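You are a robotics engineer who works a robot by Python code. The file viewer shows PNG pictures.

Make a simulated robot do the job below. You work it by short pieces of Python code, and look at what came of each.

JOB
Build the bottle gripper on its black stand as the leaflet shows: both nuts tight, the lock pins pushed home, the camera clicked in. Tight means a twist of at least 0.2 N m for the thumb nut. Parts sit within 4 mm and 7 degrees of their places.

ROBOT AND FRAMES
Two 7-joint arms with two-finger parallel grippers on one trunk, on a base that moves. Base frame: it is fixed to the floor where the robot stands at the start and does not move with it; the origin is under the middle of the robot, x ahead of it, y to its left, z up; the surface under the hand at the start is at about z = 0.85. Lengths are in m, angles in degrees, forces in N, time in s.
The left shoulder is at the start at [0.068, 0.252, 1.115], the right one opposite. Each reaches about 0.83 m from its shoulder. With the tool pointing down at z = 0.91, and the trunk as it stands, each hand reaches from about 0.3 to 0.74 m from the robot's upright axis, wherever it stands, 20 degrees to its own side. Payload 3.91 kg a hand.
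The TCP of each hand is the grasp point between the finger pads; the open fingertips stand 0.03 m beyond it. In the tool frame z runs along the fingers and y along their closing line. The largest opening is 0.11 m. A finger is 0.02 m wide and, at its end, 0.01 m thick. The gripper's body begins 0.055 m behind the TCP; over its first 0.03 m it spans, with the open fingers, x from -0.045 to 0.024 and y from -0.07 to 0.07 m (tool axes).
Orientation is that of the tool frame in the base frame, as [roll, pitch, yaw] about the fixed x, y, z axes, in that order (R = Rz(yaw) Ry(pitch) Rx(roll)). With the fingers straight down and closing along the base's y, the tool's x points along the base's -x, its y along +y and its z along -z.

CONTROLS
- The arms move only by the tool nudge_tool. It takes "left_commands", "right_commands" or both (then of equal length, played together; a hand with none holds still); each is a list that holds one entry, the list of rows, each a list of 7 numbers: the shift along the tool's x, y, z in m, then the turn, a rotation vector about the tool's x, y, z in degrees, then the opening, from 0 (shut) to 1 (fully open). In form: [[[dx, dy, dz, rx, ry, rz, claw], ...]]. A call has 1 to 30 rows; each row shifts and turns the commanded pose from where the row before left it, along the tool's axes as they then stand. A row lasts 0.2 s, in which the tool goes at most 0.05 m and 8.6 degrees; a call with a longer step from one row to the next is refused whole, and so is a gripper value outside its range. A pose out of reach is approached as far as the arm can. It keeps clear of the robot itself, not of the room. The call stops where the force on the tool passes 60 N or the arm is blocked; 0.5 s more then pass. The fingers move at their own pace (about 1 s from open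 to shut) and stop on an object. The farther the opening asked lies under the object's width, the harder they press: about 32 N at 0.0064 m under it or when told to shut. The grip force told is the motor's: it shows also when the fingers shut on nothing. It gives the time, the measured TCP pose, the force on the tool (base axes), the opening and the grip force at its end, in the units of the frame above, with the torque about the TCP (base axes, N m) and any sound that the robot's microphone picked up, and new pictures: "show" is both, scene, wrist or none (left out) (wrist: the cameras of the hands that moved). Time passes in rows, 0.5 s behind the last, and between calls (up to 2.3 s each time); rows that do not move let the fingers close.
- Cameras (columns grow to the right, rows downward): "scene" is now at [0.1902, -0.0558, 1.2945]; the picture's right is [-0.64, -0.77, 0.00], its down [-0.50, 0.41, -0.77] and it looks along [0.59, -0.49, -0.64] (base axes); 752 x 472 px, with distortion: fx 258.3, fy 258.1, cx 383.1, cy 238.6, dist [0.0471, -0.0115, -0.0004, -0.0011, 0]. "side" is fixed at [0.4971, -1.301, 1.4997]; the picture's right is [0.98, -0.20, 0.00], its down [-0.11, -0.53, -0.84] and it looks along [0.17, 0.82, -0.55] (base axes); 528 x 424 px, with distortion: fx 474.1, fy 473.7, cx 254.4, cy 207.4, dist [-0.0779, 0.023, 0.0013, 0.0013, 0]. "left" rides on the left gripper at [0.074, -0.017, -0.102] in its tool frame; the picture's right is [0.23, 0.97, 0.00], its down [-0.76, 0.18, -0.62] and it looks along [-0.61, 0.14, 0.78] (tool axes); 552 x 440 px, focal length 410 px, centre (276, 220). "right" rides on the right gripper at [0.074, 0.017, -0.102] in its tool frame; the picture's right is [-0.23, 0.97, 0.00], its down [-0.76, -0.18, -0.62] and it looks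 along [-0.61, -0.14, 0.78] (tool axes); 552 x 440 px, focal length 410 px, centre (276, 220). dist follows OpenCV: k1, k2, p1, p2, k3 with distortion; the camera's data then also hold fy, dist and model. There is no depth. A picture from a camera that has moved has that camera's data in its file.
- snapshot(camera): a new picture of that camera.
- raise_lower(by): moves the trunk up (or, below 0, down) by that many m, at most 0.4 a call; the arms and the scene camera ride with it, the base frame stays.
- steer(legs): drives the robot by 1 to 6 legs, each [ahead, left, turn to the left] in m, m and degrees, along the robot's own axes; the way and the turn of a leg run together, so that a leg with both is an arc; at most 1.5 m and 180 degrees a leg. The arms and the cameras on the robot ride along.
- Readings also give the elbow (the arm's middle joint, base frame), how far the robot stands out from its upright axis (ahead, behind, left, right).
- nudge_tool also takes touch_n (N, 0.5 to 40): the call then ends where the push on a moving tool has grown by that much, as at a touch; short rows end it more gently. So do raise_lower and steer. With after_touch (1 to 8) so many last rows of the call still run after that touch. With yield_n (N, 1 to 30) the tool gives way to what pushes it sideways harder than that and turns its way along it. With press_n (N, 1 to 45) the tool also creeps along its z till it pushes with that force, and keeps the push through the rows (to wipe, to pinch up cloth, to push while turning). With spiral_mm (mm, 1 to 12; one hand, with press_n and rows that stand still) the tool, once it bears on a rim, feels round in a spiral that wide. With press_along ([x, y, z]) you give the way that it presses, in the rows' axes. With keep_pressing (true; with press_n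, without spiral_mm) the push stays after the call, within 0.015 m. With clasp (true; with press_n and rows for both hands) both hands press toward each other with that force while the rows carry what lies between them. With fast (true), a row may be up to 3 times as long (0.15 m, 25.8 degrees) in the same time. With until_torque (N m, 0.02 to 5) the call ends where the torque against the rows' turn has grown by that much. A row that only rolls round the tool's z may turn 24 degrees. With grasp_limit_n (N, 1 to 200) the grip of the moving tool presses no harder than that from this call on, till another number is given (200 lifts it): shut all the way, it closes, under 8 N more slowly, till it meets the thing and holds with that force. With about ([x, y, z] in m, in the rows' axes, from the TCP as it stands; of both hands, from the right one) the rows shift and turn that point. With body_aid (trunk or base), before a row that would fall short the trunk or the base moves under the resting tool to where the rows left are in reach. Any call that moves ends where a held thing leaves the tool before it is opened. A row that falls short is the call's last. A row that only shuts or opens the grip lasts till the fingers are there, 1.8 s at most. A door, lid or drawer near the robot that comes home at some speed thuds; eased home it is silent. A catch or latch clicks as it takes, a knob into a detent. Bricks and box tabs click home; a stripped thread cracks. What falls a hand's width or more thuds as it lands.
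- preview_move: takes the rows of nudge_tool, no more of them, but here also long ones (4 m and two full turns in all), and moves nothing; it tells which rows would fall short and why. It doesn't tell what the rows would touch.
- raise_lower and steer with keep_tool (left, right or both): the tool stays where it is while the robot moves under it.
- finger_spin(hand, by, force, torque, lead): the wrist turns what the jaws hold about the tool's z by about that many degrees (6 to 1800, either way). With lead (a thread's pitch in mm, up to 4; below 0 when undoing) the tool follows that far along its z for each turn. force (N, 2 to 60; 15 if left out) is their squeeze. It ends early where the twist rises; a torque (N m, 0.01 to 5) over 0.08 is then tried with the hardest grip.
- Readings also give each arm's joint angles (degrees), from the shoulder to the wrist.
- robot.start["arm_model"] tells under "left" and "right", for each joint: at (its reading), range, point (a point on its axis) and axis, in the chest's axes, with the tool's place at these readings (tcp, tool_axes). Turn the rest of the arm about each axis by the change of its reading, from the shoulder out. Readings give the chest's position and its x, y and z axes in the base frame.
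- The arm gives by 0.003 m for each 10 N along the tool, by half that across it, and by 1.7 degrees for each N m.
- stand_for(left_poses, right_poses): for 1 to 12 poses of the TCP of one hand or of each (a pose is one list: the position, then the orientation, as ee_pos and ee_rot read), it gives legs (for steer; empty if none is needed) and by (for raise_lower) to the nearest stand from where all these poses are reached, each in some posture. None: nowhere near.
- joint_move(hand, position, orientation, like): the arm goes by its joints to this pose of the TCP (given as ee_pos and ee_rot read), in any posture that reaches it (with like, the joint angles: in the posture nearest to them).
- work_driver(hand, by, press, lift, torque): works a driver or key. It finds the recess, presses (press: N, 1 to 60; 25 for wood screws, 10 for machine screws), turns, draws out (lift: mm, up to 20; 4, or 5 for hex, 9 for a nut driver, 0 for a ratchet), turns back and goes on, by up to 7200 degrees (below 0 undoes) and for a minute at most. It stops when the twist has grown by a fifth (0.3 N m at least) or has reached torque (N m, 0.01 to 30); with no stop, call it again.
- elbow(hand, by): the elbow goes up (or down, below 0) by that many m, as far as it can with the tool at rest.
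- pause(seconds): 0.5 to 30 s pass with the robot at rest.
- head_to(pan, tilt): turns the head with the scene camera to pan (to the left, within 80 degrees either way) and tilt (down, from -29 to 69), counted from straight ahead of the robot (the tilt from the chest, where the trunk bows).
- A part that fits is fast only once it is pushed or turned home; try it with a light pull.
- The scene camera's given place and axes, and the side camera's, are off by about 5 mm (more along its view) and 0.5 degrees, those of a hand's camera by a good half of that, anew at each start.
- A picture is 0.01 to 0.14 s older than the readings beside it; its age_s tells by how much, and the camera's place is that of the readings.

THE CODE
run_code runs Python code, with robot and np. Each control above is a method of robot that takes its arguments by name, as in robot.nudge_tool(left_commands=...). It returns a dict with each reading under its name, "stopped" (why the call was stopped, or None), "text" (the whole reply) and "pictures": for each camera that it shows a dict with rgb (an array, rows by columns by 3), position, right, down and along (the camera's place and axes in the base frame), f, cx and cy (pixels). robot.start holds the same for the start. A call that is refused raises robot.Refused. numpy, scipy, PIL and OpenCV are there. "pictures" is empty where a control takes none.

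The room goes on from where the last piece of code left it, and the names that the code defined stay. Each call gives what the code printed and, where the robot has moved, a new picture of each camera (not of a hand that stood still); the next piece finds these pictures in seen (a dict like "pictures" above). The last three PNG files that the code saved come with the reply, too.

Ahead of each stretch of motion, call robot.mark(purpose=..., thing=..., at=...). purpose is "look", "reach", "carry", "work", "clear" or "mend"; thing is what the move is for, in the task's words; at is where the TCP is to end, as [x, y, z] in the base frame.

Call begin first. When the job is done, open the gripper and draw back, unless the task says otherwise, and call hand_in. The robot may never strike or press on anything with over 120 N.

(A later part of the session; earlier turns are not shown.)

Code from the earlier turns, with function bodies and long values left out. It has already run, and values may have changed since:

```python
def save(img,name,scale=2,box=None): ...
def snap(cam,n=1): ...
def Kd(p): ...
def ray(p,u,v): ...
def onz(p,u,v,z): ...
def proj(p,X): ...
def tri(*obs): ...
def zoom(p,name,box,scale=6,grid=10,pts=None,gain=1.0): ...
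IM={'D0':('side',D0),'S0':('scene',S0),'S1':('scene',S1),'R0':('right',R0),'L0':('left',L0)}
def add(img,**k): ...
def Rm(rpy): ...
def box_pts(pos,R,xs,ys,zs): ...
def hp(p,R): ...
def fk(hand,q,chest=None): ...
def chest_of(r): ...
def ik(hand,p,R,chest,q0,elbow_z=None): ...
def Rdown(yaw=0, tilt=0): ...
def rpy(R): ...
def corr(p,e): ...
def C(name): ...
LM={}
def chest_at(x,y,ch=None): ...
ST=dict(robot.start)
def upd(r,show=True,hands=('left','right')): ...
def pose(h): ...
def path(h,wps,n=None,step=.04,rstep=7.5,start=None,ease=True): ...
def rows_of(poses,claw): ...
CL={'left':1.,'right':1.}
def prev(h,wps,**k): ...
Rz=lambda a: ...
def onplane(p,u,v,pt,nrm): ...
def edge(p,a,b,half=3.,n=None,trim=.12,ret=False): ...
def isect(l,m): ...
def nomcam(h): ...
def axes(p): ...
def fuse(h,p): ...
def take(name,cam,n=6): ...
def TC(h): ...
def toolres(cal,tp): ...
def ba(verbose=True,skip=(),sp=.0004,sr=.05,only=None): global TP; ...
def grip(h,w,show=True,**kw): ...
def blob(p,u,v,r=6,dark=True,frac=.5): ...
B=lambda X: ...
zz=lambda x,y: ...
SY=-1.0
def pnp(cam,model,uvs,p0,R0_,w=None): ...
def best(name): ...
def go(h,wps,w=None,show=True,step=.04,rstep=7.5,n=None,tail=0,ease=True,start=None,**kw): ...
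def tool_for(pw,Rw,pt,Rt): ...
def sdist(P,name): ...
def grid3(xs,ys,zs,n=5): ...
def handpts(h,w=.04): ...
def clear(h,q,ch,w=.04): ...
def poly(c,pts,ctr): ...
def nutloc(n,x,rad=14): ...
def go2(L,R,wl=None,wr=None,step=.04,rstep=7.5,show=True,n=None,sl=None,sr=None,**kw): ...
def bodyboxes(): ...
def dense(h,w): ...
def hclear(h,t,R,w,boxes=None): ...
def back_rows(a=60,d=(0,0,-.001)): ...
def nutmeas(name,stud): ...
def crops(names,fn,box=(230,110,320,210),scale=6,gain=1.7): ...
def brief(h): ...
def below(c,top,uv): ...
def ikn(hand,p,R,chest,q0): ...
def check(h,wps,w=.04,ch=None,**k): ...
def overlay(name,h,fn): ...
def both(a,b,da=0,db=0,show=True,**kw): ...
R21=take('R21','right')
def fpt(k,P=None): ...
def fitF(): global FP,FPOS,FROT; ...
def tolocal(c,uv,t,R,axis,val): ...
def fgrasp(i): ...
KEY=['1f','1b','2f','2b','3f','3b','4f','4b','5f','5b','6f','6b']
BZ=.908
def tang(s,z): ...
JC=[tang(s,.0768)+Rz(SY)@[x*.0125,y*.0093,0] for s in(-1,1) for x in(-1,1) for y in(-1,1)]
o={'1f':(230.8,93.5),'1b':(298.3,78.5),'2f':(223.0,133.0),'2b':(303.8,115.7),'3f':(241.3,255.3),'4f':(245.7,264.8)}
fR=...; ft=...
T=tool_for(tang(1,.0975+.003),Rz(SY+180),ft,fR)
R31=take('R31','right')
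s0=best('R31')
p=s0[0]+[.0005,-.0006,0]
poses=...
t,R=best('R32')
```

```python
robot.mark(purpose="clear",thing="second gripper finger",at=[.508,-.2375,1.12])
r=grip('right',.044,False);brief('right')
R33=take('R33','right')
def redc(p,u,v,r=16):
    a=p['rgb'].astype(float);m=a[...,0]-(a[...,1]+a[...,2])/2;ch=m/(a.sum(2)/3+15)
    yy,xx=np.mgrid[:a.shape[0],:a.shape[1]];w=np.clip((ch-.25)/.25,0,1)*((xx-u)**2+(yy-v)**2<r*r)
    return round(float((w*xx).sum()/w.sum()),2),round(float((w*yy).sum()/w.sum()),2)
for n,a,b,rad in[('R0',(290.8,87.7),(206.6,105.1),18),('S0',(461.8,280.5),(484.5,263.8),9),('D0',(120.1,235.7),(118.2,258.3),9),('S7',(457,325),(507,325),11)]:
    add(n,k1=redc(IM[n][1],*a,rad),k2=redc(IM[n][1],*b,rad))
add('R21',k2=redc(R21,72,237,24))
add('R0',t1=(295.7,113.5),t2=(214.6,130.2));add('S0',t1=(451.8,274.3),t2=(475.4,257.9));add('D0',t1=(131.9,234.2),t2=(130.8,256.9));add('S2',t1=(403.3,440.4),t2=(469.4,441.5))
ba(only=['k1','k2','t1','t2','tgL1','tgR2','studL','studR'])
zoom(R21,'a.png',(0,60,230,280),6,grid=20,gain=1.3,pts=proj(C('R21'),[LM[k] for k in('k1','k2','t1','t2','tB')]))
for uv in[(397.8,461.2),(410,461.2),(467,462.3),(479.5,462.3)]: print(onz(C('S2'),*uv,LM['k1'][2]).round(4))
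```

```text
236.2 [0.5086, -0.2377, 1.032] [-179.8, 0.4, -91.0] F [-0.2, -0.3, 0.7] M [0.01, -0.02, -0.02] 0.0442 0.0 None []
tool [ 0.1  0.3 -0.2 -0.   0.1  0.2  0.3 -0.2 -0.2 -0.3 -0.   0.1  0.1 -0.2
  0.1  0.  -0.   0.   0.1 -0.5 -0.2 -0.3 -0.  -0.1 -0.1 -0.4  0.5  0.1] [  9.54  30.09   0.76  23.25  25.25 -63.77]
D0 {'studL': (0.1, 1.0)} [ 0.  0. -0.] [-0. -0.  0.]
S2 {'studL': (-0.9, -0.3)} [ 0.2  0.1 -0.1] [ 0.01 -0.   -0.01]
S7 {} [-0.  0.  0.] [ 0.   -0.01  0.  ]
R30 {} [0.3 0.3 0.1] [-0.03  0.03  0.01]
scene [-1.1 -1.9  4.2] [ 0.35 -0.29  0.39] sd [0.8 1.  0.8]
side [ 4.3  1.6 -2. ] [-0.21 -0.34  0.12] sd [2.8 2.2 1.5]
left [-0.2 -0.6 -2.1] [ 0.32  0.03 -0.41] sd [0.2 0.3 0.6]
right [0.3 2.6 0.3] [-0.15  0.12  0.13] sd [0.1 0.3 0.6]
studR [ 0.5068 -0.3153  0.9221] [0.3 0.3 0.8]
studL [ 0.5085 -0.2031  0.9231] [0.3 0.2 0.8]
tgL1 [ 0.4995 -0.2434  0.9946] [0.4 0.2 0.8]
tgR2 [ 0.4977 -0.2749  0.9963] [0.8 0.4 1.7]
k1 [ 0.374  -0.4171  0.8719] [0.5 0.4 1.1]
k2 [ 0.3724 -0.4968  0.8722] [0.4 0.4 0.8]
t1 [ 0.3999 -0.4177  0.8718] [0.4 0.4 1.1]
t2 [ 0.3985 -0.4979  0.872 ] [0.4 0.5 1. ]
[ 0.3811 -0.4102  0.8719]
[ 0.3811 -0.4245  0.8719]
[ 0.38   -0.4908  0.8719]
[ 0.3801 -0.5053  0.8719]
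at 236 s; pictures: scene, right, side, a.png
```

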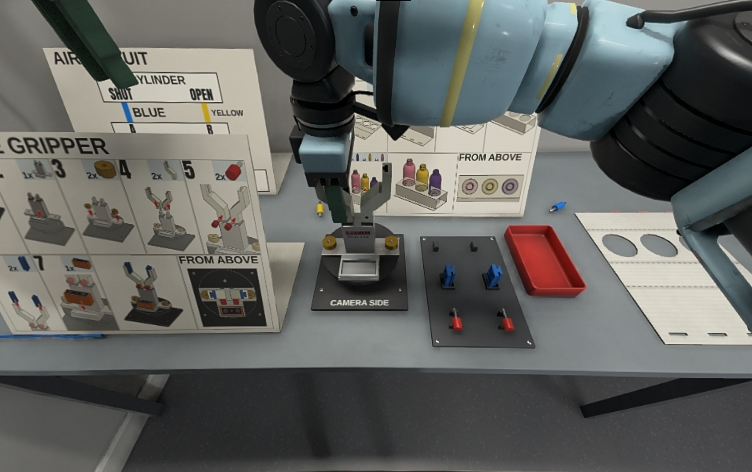

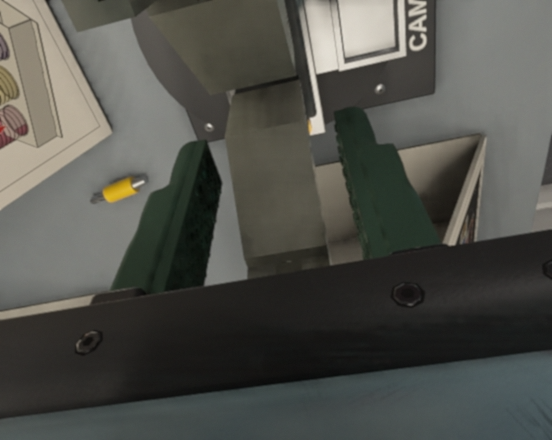

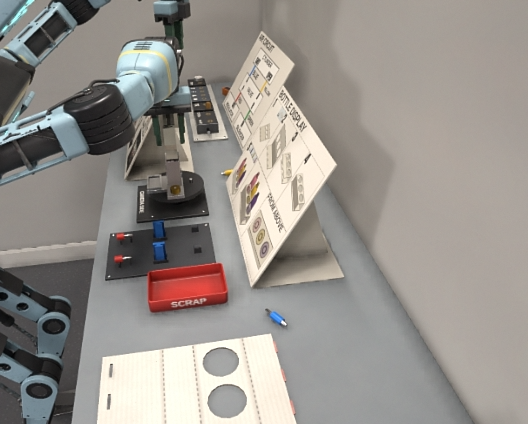

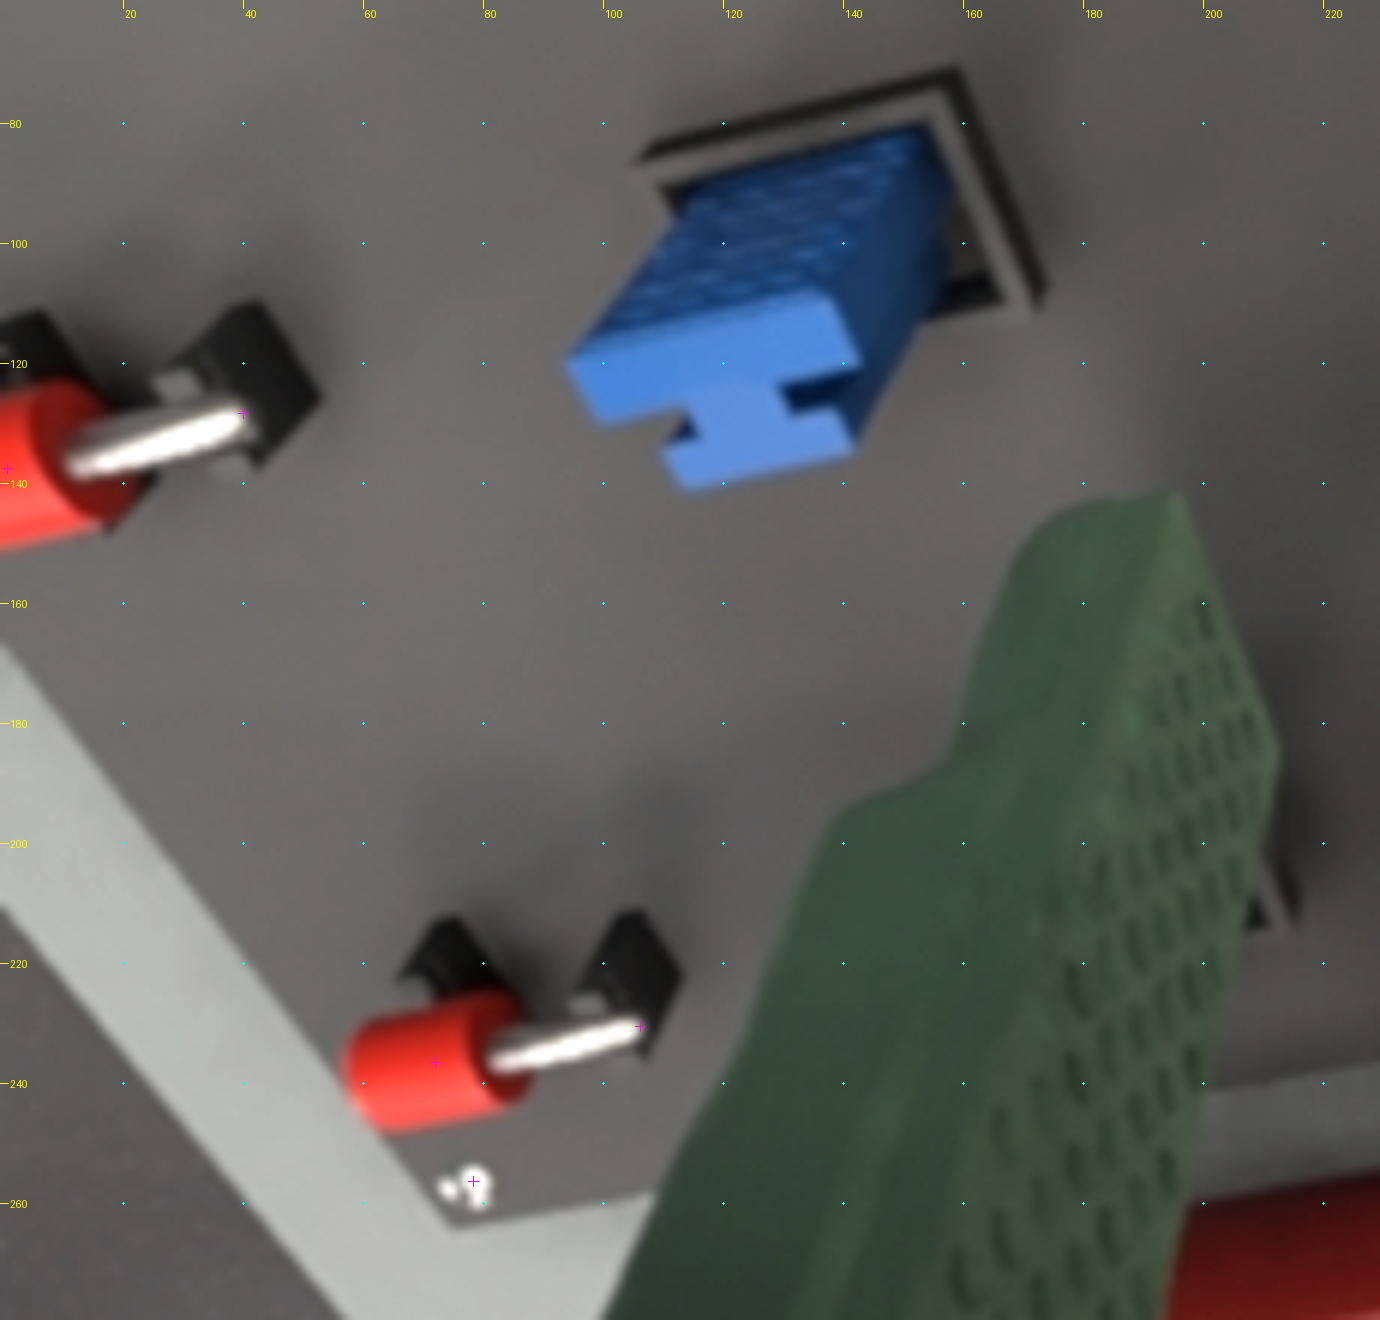

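```python
c=C('R21');k1,k2=LM['k1'],LM['k2']
for top,base in[((69.5,222.8),(74.5,212.5)),((97.3,226.5),(104.5,211.2))]:
    b=onz(c,*base,.8555);print(b.round(4),below(c,b,top).round(4))
RP=Rdown(SY,15)
def pgrasp(k): return np.r_[k[:2],.872]+Rz(SY)@[-.004,0,-.0037]-RP@[0,0,.03]
g=pgrasp(k1);print(g,RP[:,2])
t,R=best('R33')
wps=[([t[0],t[1]+.002,1.105],R),([.485,-.25,1.125],Rdown(75)),([.40,-.36,1.04],Rdown(25,10)),(g+[0,0,.055],RP),(g+[0,0,.016],RP)]
prev('right',wps);check('right',wps)
print(robot.stand_for(right_poses=[list(pgrasp(k2))+rpy(RP),list(g)+rpy(RP)])['text'])
```

```text
[ 0.3727 -0.4879  0.8555] [ 0.3731 -0.4885  0.8668]
[ 0.3944 -0.4922  0.8555] [ 0.3947 -0.4926  0.8725]
[ 0.36220743 -0.41689302  0.89727777] [ 0.25877963 -0.00451702 -0.96592583]
17 every row is in reach
[111.2  35.3 -87.5 139.3  70.1 -96.9 103. ] 0 [ 0.354 -0.721  1.081] {'upper': (0.317, 'disp', (0.362, -0.417, 0.913)), 'elbow': (0.295, 'disp', (0.362, -0.417, 0.913)), 'fore': (0.117, 'grip', (0.509, -0.237, 1.051)), 'bulge': (0.143, 'grip', (0.509, -0.237, 1.051)), 'wrist': (0.074, 'grip', (0.509, -0.237, 1.051)), 'hand': (0.057, 'grip', (0.509, -0.237, 1.051))}
legs: []
by: 0.1
at 236 s; pictures: scene, side
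```

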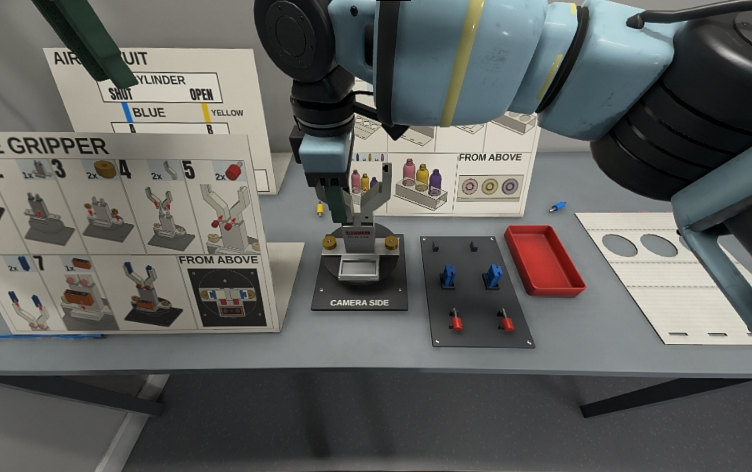

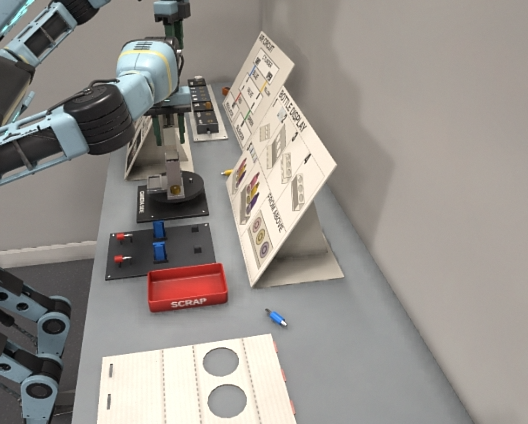

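```python
for tilt in(15,13):
  RP=Rdown(SY,tilt)
  for k in(k1,k2):
    g=pgrasp(k);w_=wps[:3]+[(g+[0,0,.055],RP),(g,RP)]
    prev('right',w_);print(ikn('right',g,RP,chest_of(ST),np.array([111,35,-87.5,139,70,-97,103.]))[:2],ikn('right',g+[0,0,.04],RP,chest_of(ST),np.array([111,35,-87.5,139,70,-97,103.]))[:2])
```

```text
17 every row is in reach
(array([107.4,  35.3, -87.5, 139. ,  66.4, -97.6, 102.1]), np.float64(0.0)) (array([116.8,  35.2, -87.5, 139.5,  75.7, -95.8, 103.7]), np.float64(0.0))
18 right hand would fall short: row 16 (row 16: joint 4 at its end (1 is at the shoulder); short by 0.022 m and 3.0 degrees; the last pose is in reach with the trunk moved by 0.05 m; with body_aid the robot looks for a place from which the rows are in reach)
(array([107.6,  53.2, -87.4, 144. ,  66.6, -92. ,  90.6]), np.float64(0.0034)) (array([117. ,  53.1, -87.3, 144. ,  76.3, -92. ,  91. ]), np.float64(0.0052))
17 every row is in reach
(array([108.1,  35.5, -87.5, 137.8,  68.9, -96.5, 101.1]), np.float64(0.0)) (array([117.2,  35.5, -87.5, 138.2,  77.9, -94.9, 102.4]), np.float64(0.0))
18 every row is in reach
(array([108.3,  53.4, -87.5, 143.5,  68.8, -91.5,  90. ]), np.float64(0.0)) (array([117.4,  53.5, -87.5, 144. ,  78. , -91.7,  90.6]), np.float64(0.0))
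at 236 s; pictures: scene, side
```

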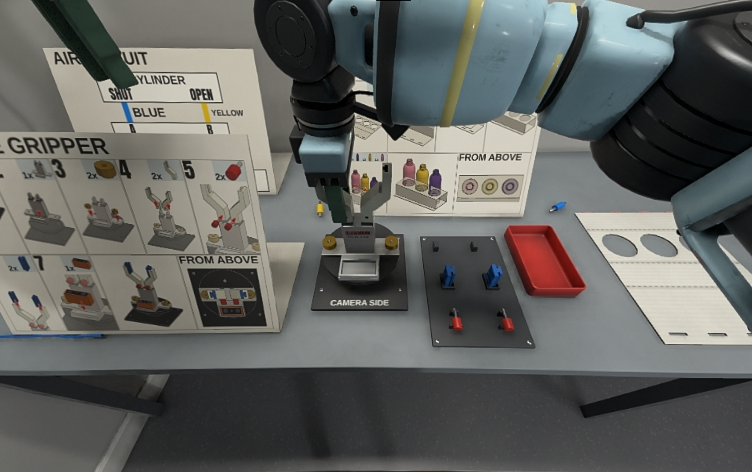

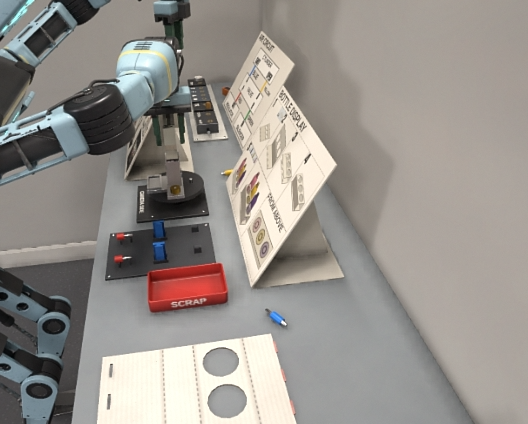

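```python
RP=Rdown(SY,11);g=pgrasp(k1)
wps=wps[:3]+[(g+[0,0,.055],RP),(g+[0,0,.018],RP)]
robot.mark(purpose="reach",thing="first lock pin",at=[float(a) for a in g])
ps=path('right',wps,start=best('R33'));n=len(ps)-1
CL['right']=.03/.11
r=upd(robot.nudge_tool(right_commands=[rows_of(ps,[.4]*7+[CL['right']]*(n-7))+[[0]*6+[CL['right']]]]),False);brief('right')
R34=take('R34','right');S8=take('S8','scene',10);print(best('R34')[0],g)
def pinpts(k):
    return [k+Rz(SY)@[x,.007*np.cos(a),.007*np.sin(a)] for x in(-.008,.008) for a in np.linspace(0,2*np.pi,12,endpoint=False)]+[k+Rz(SY)@[.026,0,0]]
zoom(R34,'a.png',(210,80,340,210),9,grid=20,gain=1.3,pts=proj(C('R34'),pinpts(k1)))
zoom(S8,'b.png',(305,150,405,260),11,gain=1.2,pts=proj(C('S8'),[tang(s,.0755)+Rz(SY)@(fpt(k)*[1,-s,1]) for s in(1,-1) for k in ['1f','2f','3f','5f','6f','7f','8f','9f','hf']]))
```

```text
240.3 [0.3639, -0.4182, 0.911] [-180.0, 10.9, 179.0] F [0.6, 0.4, -0.4] M [0.03, 0.03, -0.02] 0.0305 0.1 None []
[ 0.36388014 -0.41731397  0.91058109] [ 0.36424742 -0.41692863  0.89774882]
at 240 s; pictures: scene, right, side, a.png, b.png
```

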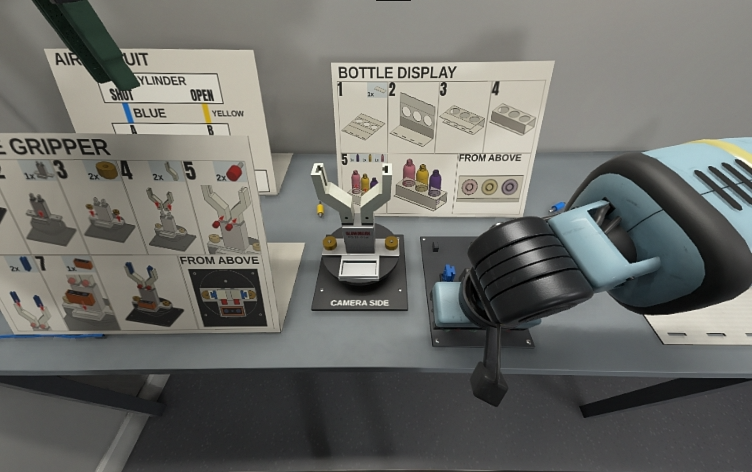

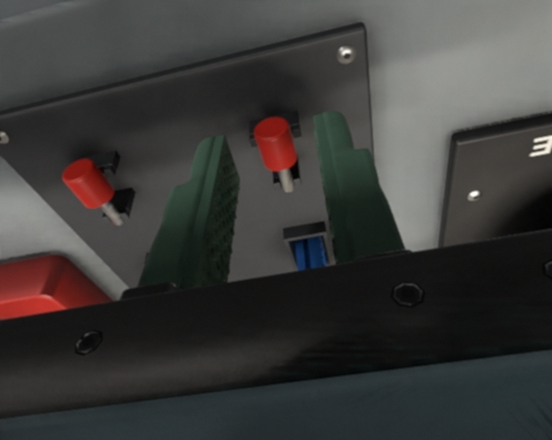

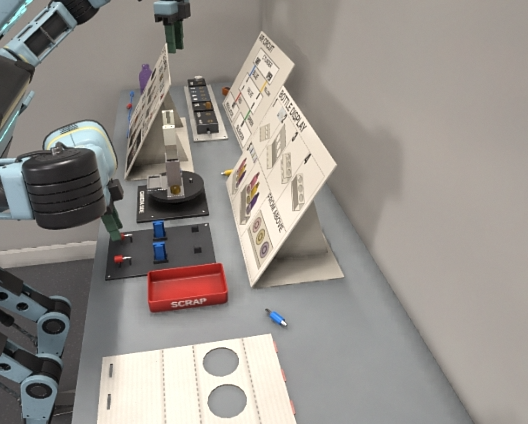

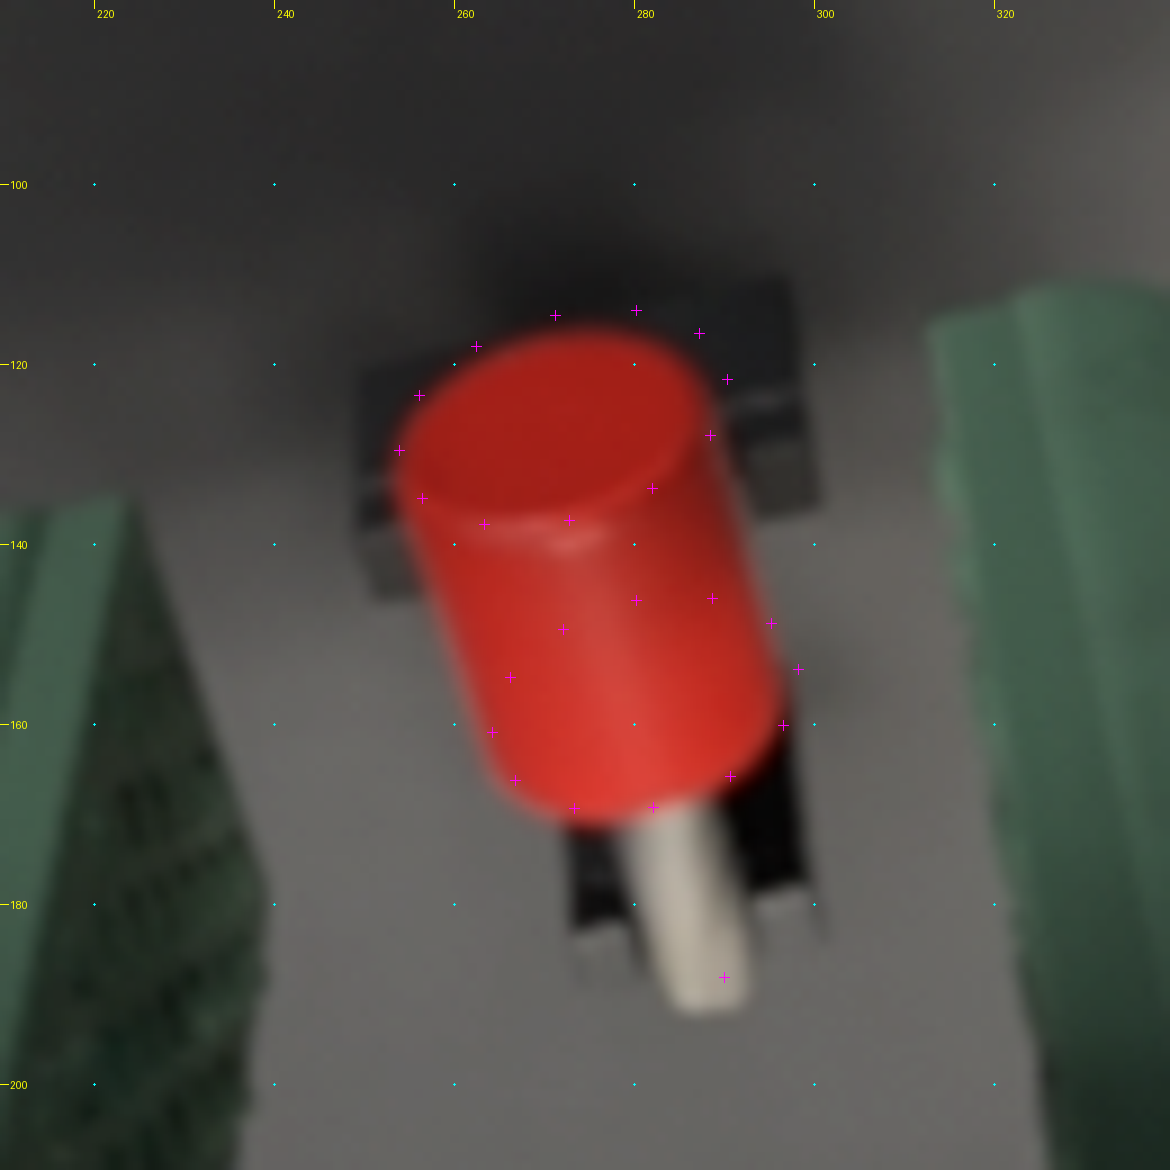

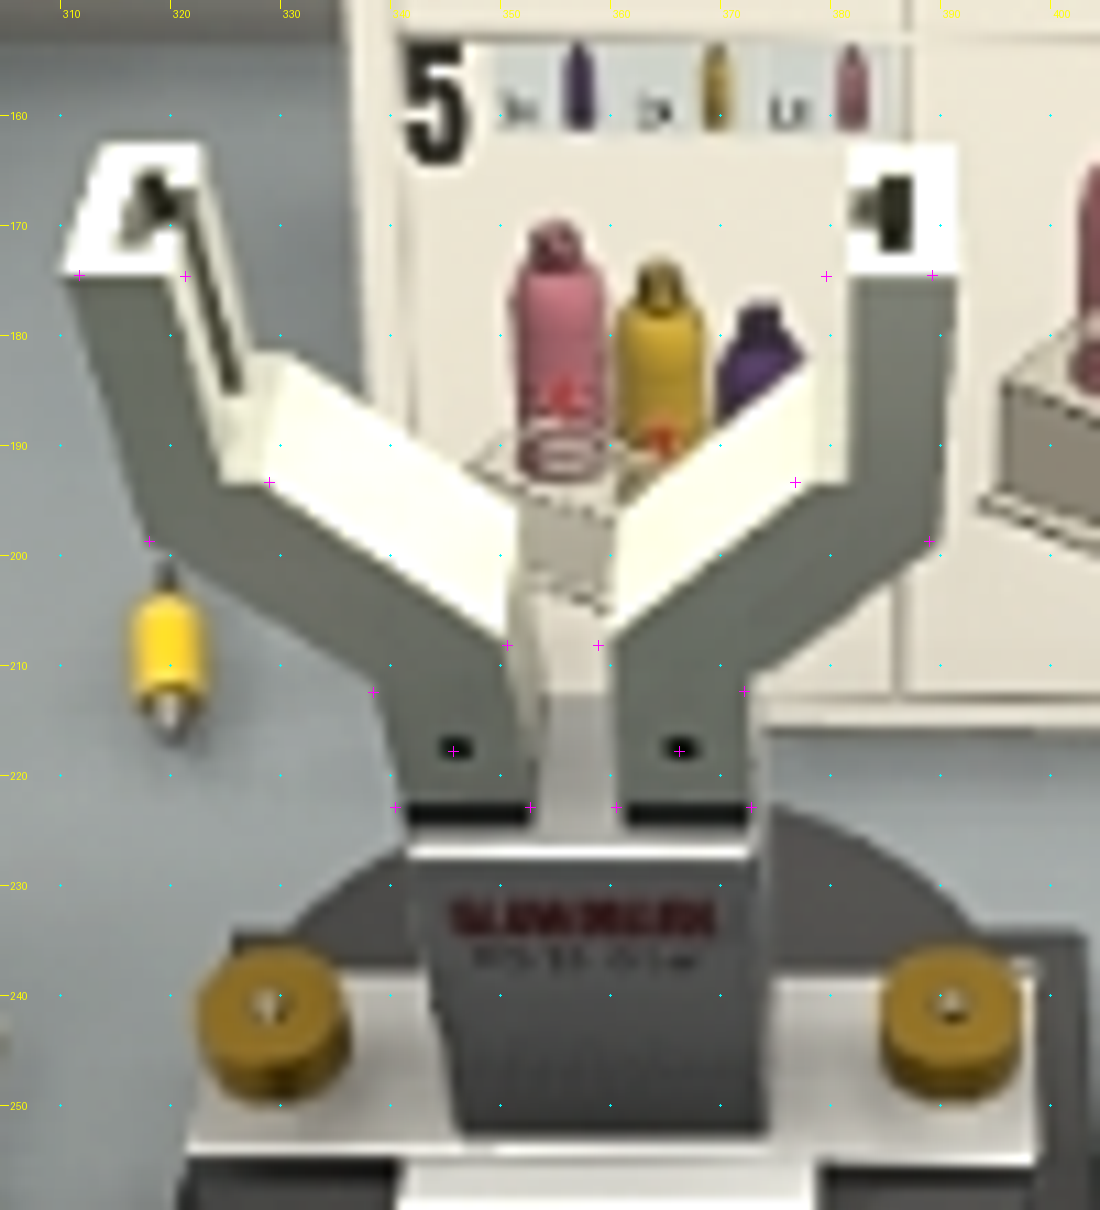

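```python
add('R34',k1=redc(R34,275,144,38),k2=redc(R34,87,183,36),t1=(288.3,189.0),tA=(346.0,53.5),sB=(474.5,195.3))
ba(only=['k1','k2','t1','t2']);k1,k2=LM['k1'],LM['k2']
g=pgrasp(k1)
r=go('right',[(g+[0,0,.0003],RP)],start='R34',step=.008,tail=1,show=False,w=.026);brief('right')
R35=take('R35','right');print(best('R35')[0],g,R35['fused'])
zoom(R35,'a.png',(200,40,380,230),6,grid=20,gain=1.3,pts=proj(C('R35'),pinpts(k1)+[LM['tA']]))
print(redc(R35,272,162,40),proj(C('R35'),k1))
```

```text
tool [ 0.   0.2 -0.2 -0.1  0.   0.2  0.3 -0.2 -0.2 -0.3 -0.   0.1  0.1 -0.1
  0.1 -0.  -0.   0.   0.1 -0.5 -0.2 -0.3 -0.  -0.1 -0.1 -0.3  0.4  0. ] [  9.54  30.04   0.77  23.24  25.26 -63.8 ]
D0 {'studL': (0.1, 1.1)} [ 0.  0. -0.] [-0. -0.  0.]
R30 {} [0.3 0.3 0.1] [-0.03  0.03  0.01]
R34 {} [ 0.3 -0.5  0.1] [ 0.02  0.02 -0.03]
scene [-1.  -2.2  4.2] [ 0.33 -0.29  0.39] sd [0.8 0.9 0.8]
side [ 4.6  1.9 -2.1] [-0.18 -0.36  0.13] sd [2.8 2.2 1.5]
left [-0.2 -0.6 -2.1] [ 0.31  0.04 -0.42] sd [0.2 0.3 0.6]
right [0.3 2.6 0.2] [-0.16  0.13  0.11] sd [0.1 0.3 0.6]
k1 [ 0.374  -0.4173  0.8717] [0.5 0.3 0.9]
k2 [ 0.3723 -0.4969  0.8722] [0.3 0.4 0.7]
t1 [ 0.3999 -0.4178  0.8716] [0.4 0.3 0.8]
t2 [ 0.3986 -0.4978  0.8722] [0.4 0.4 1. ]
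241.0 [0.3656, -0.4159, 0.8982] [-180.0, 10.9, 179.0] F [-0.4, 0.3, -0.1] M [0.0, -0.01, -0.03] 0.0263 0.0 None []
[ 0.36559289 -0.41603616  0.89854948] [ 0.36423827 -0.41708549  0.89774882] (array([ 0.3656, -0.4159,  0.8982]), array([ 0.36558578, -0.41617233,  0.89889896]))
(275.71, 158.62) [[273.37329289 159.85590221]]
at 241 s; pictures: scene, right, side, a.png
```

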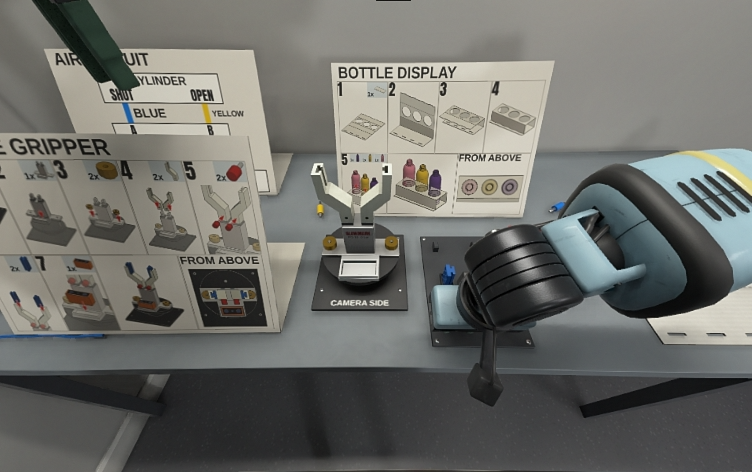

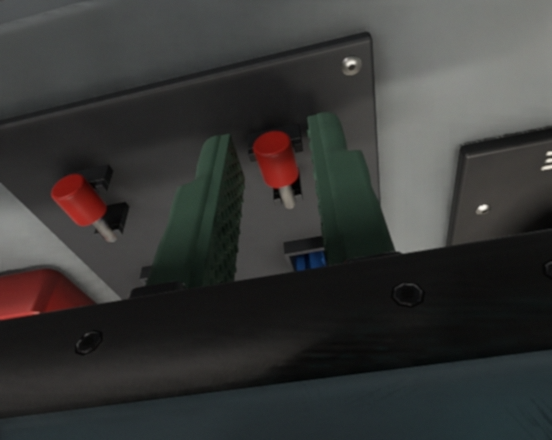

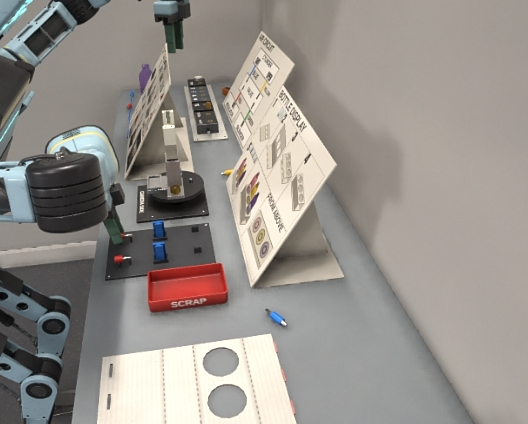

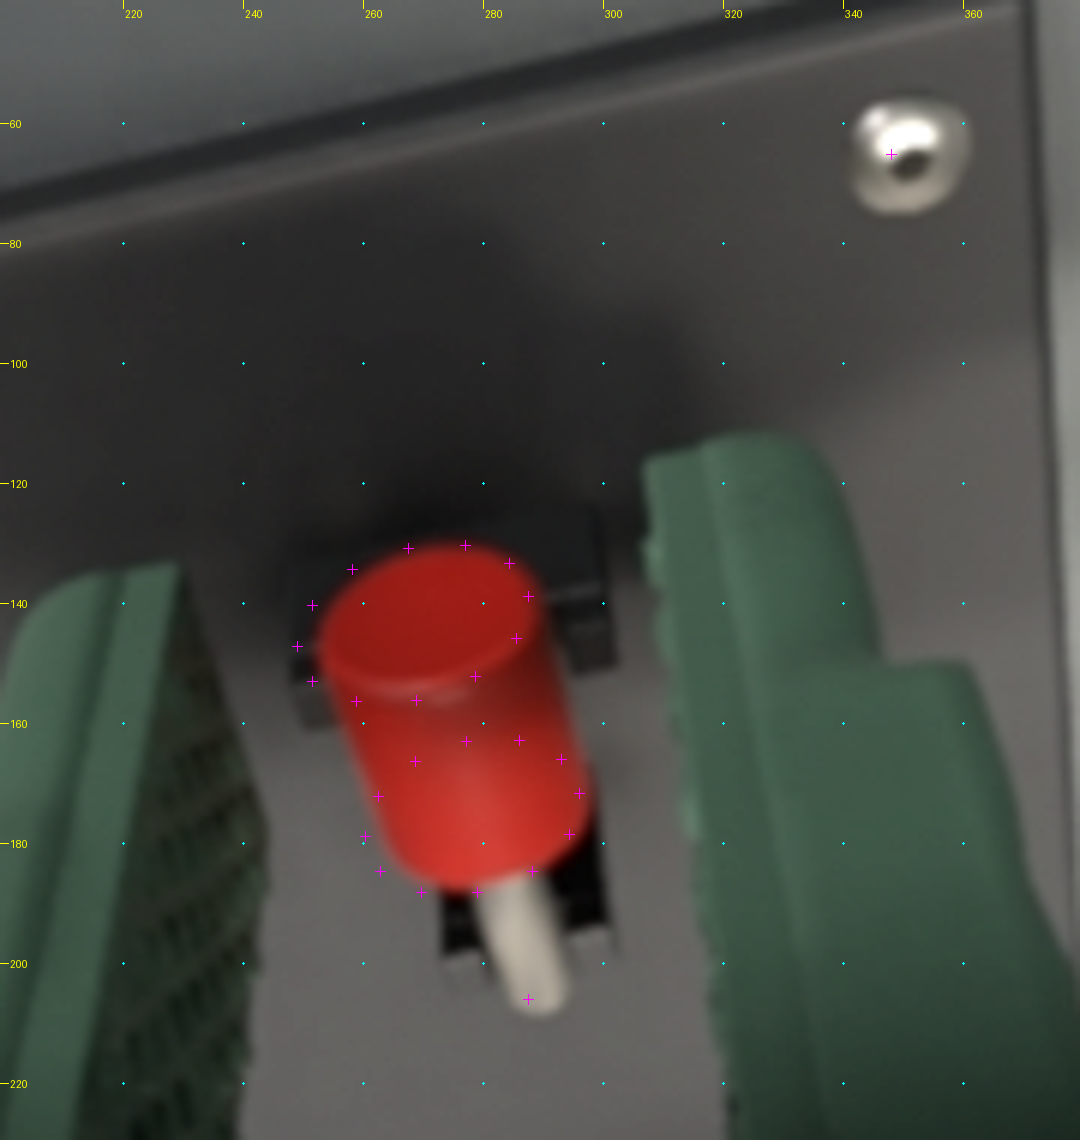

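```python
add('R35',k1=redc(R35,275,159,40),k2=redc(R35,78,199,40),tA=(351.0,65.5));ba(False);k1,k2=LM['k1'],LM['k2']
t,R=best('R35');g=pgrasp(k1);print(t,g);d=R.T@(g-t)
CL['right']=0.
r=upd(robot.nudge_tool(right_commands=[[[*map(float,d),0,0,0,.02/.11],[0,0,0,0,0,0,.02/.11],[0]*7]]),False);brief('right')
R36=take('R36','right');t,R=best('R36');print(t,R.T@(k1-t))
zoom(R36,'a.png',(200,40,380,230),6,grid=20,gain=1.3,pts=proj(C('R36'),pinpts(k1)+[LM['tA']]))
```

```text
[ 0.3654465  -0.41672818  0.89881403] [ 0.3642718  -0.41692592  0.89774882]
241.8 [0.3636, -0.4176, 0.8966] [-179.9, 10.9, 179.0] F [-0.7, -1.1, -0.9] M [-0.03, -0.02, 0.03] 0.0205 31.8 None []
[ 0.36426471 -0.41702962  0.8971432 ] [-0.00472525  0.00015172  0.0269962 ]
at 242 s; pictures: scene, right, side, a.png
```

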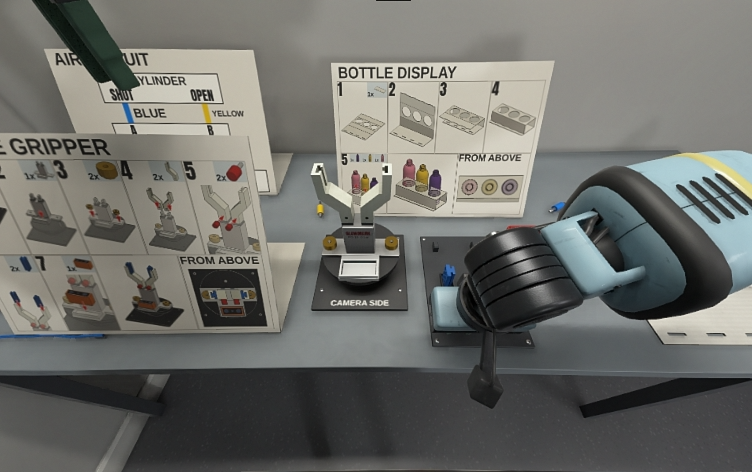

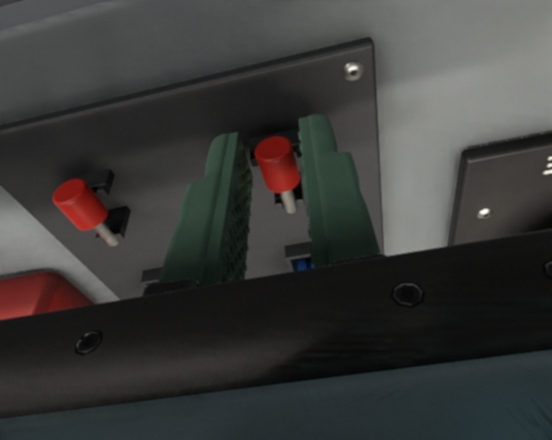

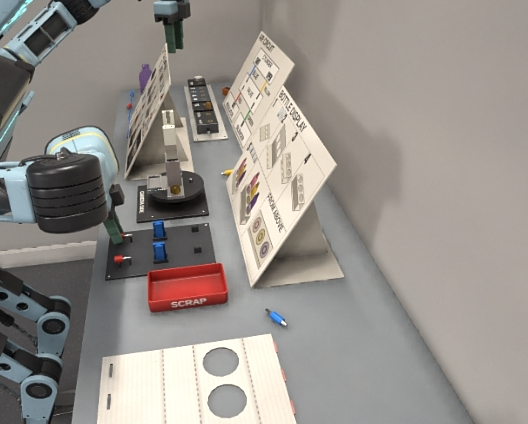

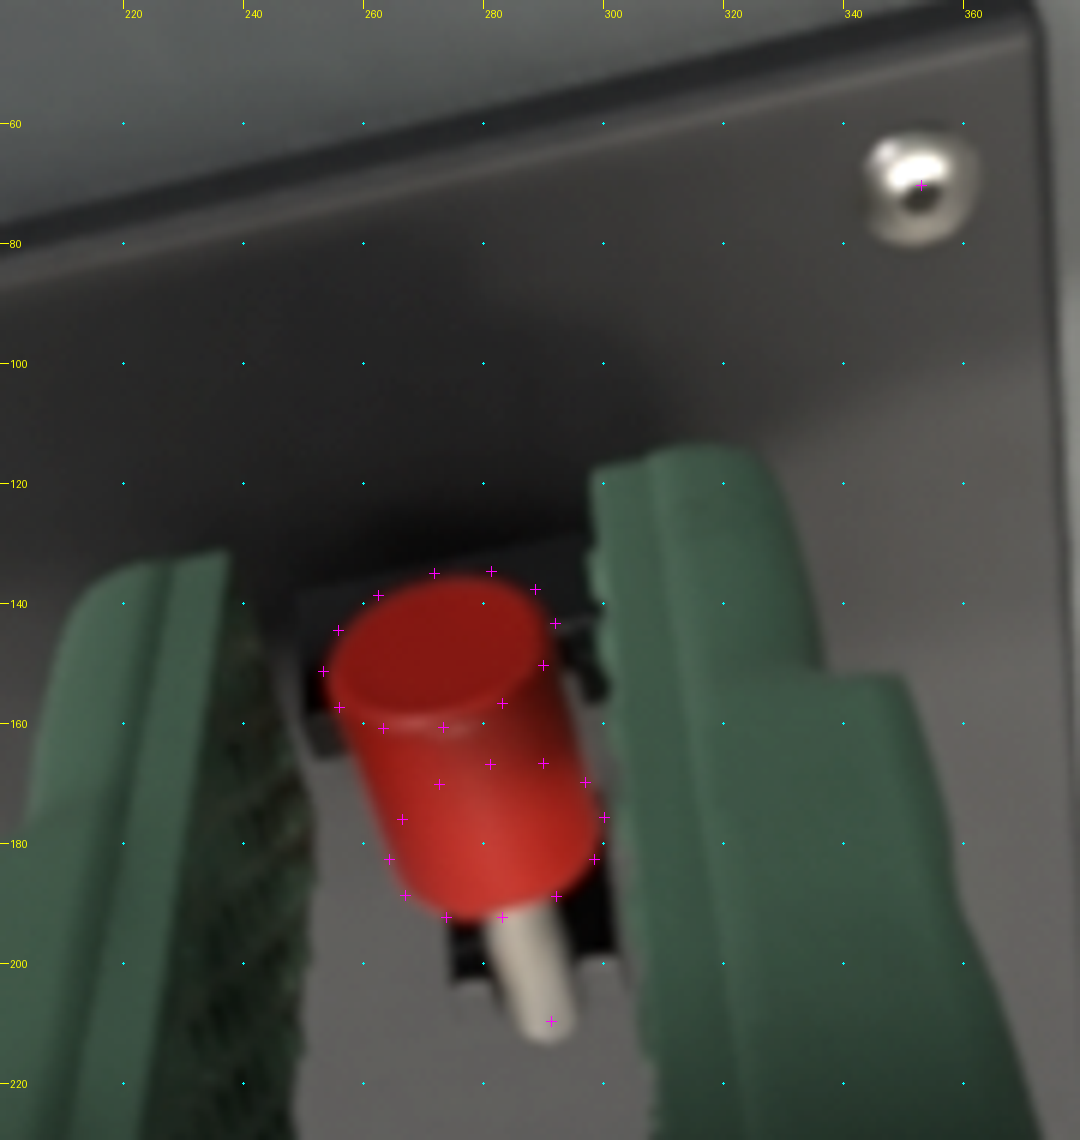

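```python
import inspect
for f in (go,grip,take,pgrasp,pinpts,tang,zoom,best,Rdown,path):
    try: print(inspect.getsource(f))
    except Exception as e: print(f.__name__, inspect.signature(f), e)
brief('right')
p=take('R37','right')
from PIL import Image
Image.fromarray(np.clip(IM['R37']['rgb'],0,255).astype('uint8')).resize((1104,880)).save('a.png')
```

```text
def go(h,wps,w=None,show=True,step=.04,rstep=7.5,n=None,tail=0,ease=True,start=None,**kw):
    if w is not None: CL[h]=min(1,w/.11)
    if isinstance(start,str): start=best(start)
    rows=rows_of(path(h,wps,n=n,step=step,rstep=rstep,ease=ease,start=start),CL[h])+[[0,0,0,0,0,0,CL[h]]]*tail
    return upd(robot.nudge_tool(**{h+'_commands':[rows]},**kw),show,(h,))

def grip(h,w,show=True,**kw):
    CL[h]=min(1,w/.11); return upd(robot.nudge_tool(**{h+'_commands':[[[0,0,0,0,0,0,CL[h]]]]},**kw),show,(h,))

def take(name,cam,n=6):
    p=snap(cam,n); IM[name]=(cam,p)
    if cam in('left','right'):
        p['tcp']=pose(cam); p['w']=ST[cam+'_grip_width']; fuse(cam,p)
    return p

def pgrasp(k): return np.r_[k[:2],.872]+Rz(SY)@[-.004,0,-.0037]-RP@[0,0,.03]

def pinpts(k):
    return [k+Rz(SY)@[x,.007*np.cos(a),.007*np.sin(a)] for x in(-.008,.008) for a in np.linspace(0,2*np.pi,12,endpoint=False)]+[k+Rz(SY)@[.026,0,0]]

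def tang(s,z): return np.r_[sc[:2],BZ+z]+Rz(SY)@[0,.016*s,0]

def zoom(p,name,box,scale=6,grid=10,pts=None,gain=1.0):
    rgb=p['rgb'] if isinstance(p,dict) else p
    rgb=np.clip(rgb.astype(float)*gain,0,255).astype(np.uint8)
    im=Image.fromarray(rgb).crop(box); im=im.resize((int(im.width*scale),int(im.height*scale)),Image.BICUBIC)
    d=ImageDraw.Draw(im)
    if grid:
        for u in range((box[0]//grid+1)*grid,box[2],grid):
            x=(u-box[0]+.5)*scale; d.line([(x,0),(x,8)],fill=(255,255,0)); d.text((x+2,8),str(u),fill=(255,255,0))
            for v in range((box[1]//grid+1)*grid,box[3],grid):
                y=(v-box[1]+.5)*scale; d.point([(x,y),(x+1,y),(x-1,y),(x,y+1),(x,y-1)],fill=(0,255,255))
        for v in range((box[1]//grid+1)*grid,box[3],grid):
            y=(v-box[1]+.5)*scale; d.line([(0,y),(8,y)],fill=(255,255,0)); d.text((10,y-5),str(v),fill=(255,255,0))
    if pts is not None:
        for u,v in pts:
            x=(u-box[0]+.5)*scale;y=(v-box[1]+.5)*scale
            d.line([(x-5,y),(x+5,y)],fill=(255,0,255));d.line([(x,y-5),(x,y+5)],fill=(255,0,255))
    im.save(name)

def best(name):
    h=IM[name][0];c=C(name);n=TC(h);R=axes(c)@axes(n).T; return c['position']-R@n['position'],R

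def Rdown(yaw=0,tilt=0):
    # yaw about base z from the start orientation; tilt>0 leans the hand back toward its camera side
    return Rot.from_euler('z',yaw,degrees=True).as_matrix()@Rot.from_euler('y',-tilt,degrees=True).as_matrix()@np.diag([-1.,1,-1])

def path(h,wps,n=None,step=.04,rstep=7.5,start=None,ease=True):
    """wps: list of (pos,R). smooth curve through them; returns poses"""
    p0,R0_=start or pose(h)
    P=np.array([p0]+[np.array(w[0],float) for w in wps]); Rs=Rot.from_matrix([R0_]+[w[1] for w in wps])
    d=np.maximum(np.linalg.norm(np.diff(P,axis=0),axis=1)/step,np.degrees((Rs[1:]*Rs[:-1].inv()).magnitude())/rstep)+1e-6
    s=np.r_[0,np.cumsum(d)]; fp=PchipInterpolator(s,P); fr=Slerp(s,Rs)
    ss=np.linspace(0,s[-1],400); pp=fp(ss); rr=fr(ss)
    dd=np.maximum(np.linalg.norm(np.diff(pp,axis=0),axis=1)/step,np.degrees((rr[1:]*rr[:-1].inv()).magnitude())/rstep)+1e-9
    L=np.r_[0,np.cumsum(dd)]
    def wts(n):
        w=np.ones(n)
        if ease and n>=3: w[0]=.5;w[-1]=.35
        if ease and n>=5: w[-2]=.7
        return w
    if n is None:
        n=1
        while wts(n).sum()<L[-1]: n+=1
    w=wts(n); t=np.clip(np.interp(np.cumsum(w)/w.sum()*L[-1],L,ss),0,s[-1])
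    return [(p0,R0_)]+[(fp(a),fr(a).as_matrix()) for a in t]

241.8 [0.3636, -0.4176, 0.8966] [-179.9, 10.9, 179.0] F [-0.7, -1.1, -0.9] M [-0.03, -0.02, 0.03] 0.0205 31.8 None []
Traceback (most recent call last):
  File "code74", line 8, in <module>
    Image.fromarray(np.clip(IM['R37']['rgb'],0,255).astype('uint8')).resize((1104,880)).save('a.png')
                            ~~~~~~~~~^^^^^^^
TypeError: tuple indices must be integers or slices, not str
at 242 s; pictures: none, as the robot has not moved
```

```python
zoom(IM['R37'][1],'a.png',(0,0,552,440),2,grid=50)
zoom(IM['R36'][1],'b.png',(0,0,552,440),2,grid=50)
print(pgrasp(LM['k1']),LM['k1'],LM['k2'],best('R37'))
```

```text
[ 0.3642718  -0.41692592  0.89774882] [ 0.37399459 -0.41709563  0.8715215 ] [ 0.37231051 -0.49679091  0.87194687] (array([ 0.36426471, -0.41702962,  0.8971432 ]), array([[-0.98192815,  0.01745305,  0.18844763],
       [ 0.01678784,  0.99984594, -0.00512562],
       [-0.18850805, -0.00186936, -0.98206986]]))
at 242 s; pictures: a.png, b.png
```

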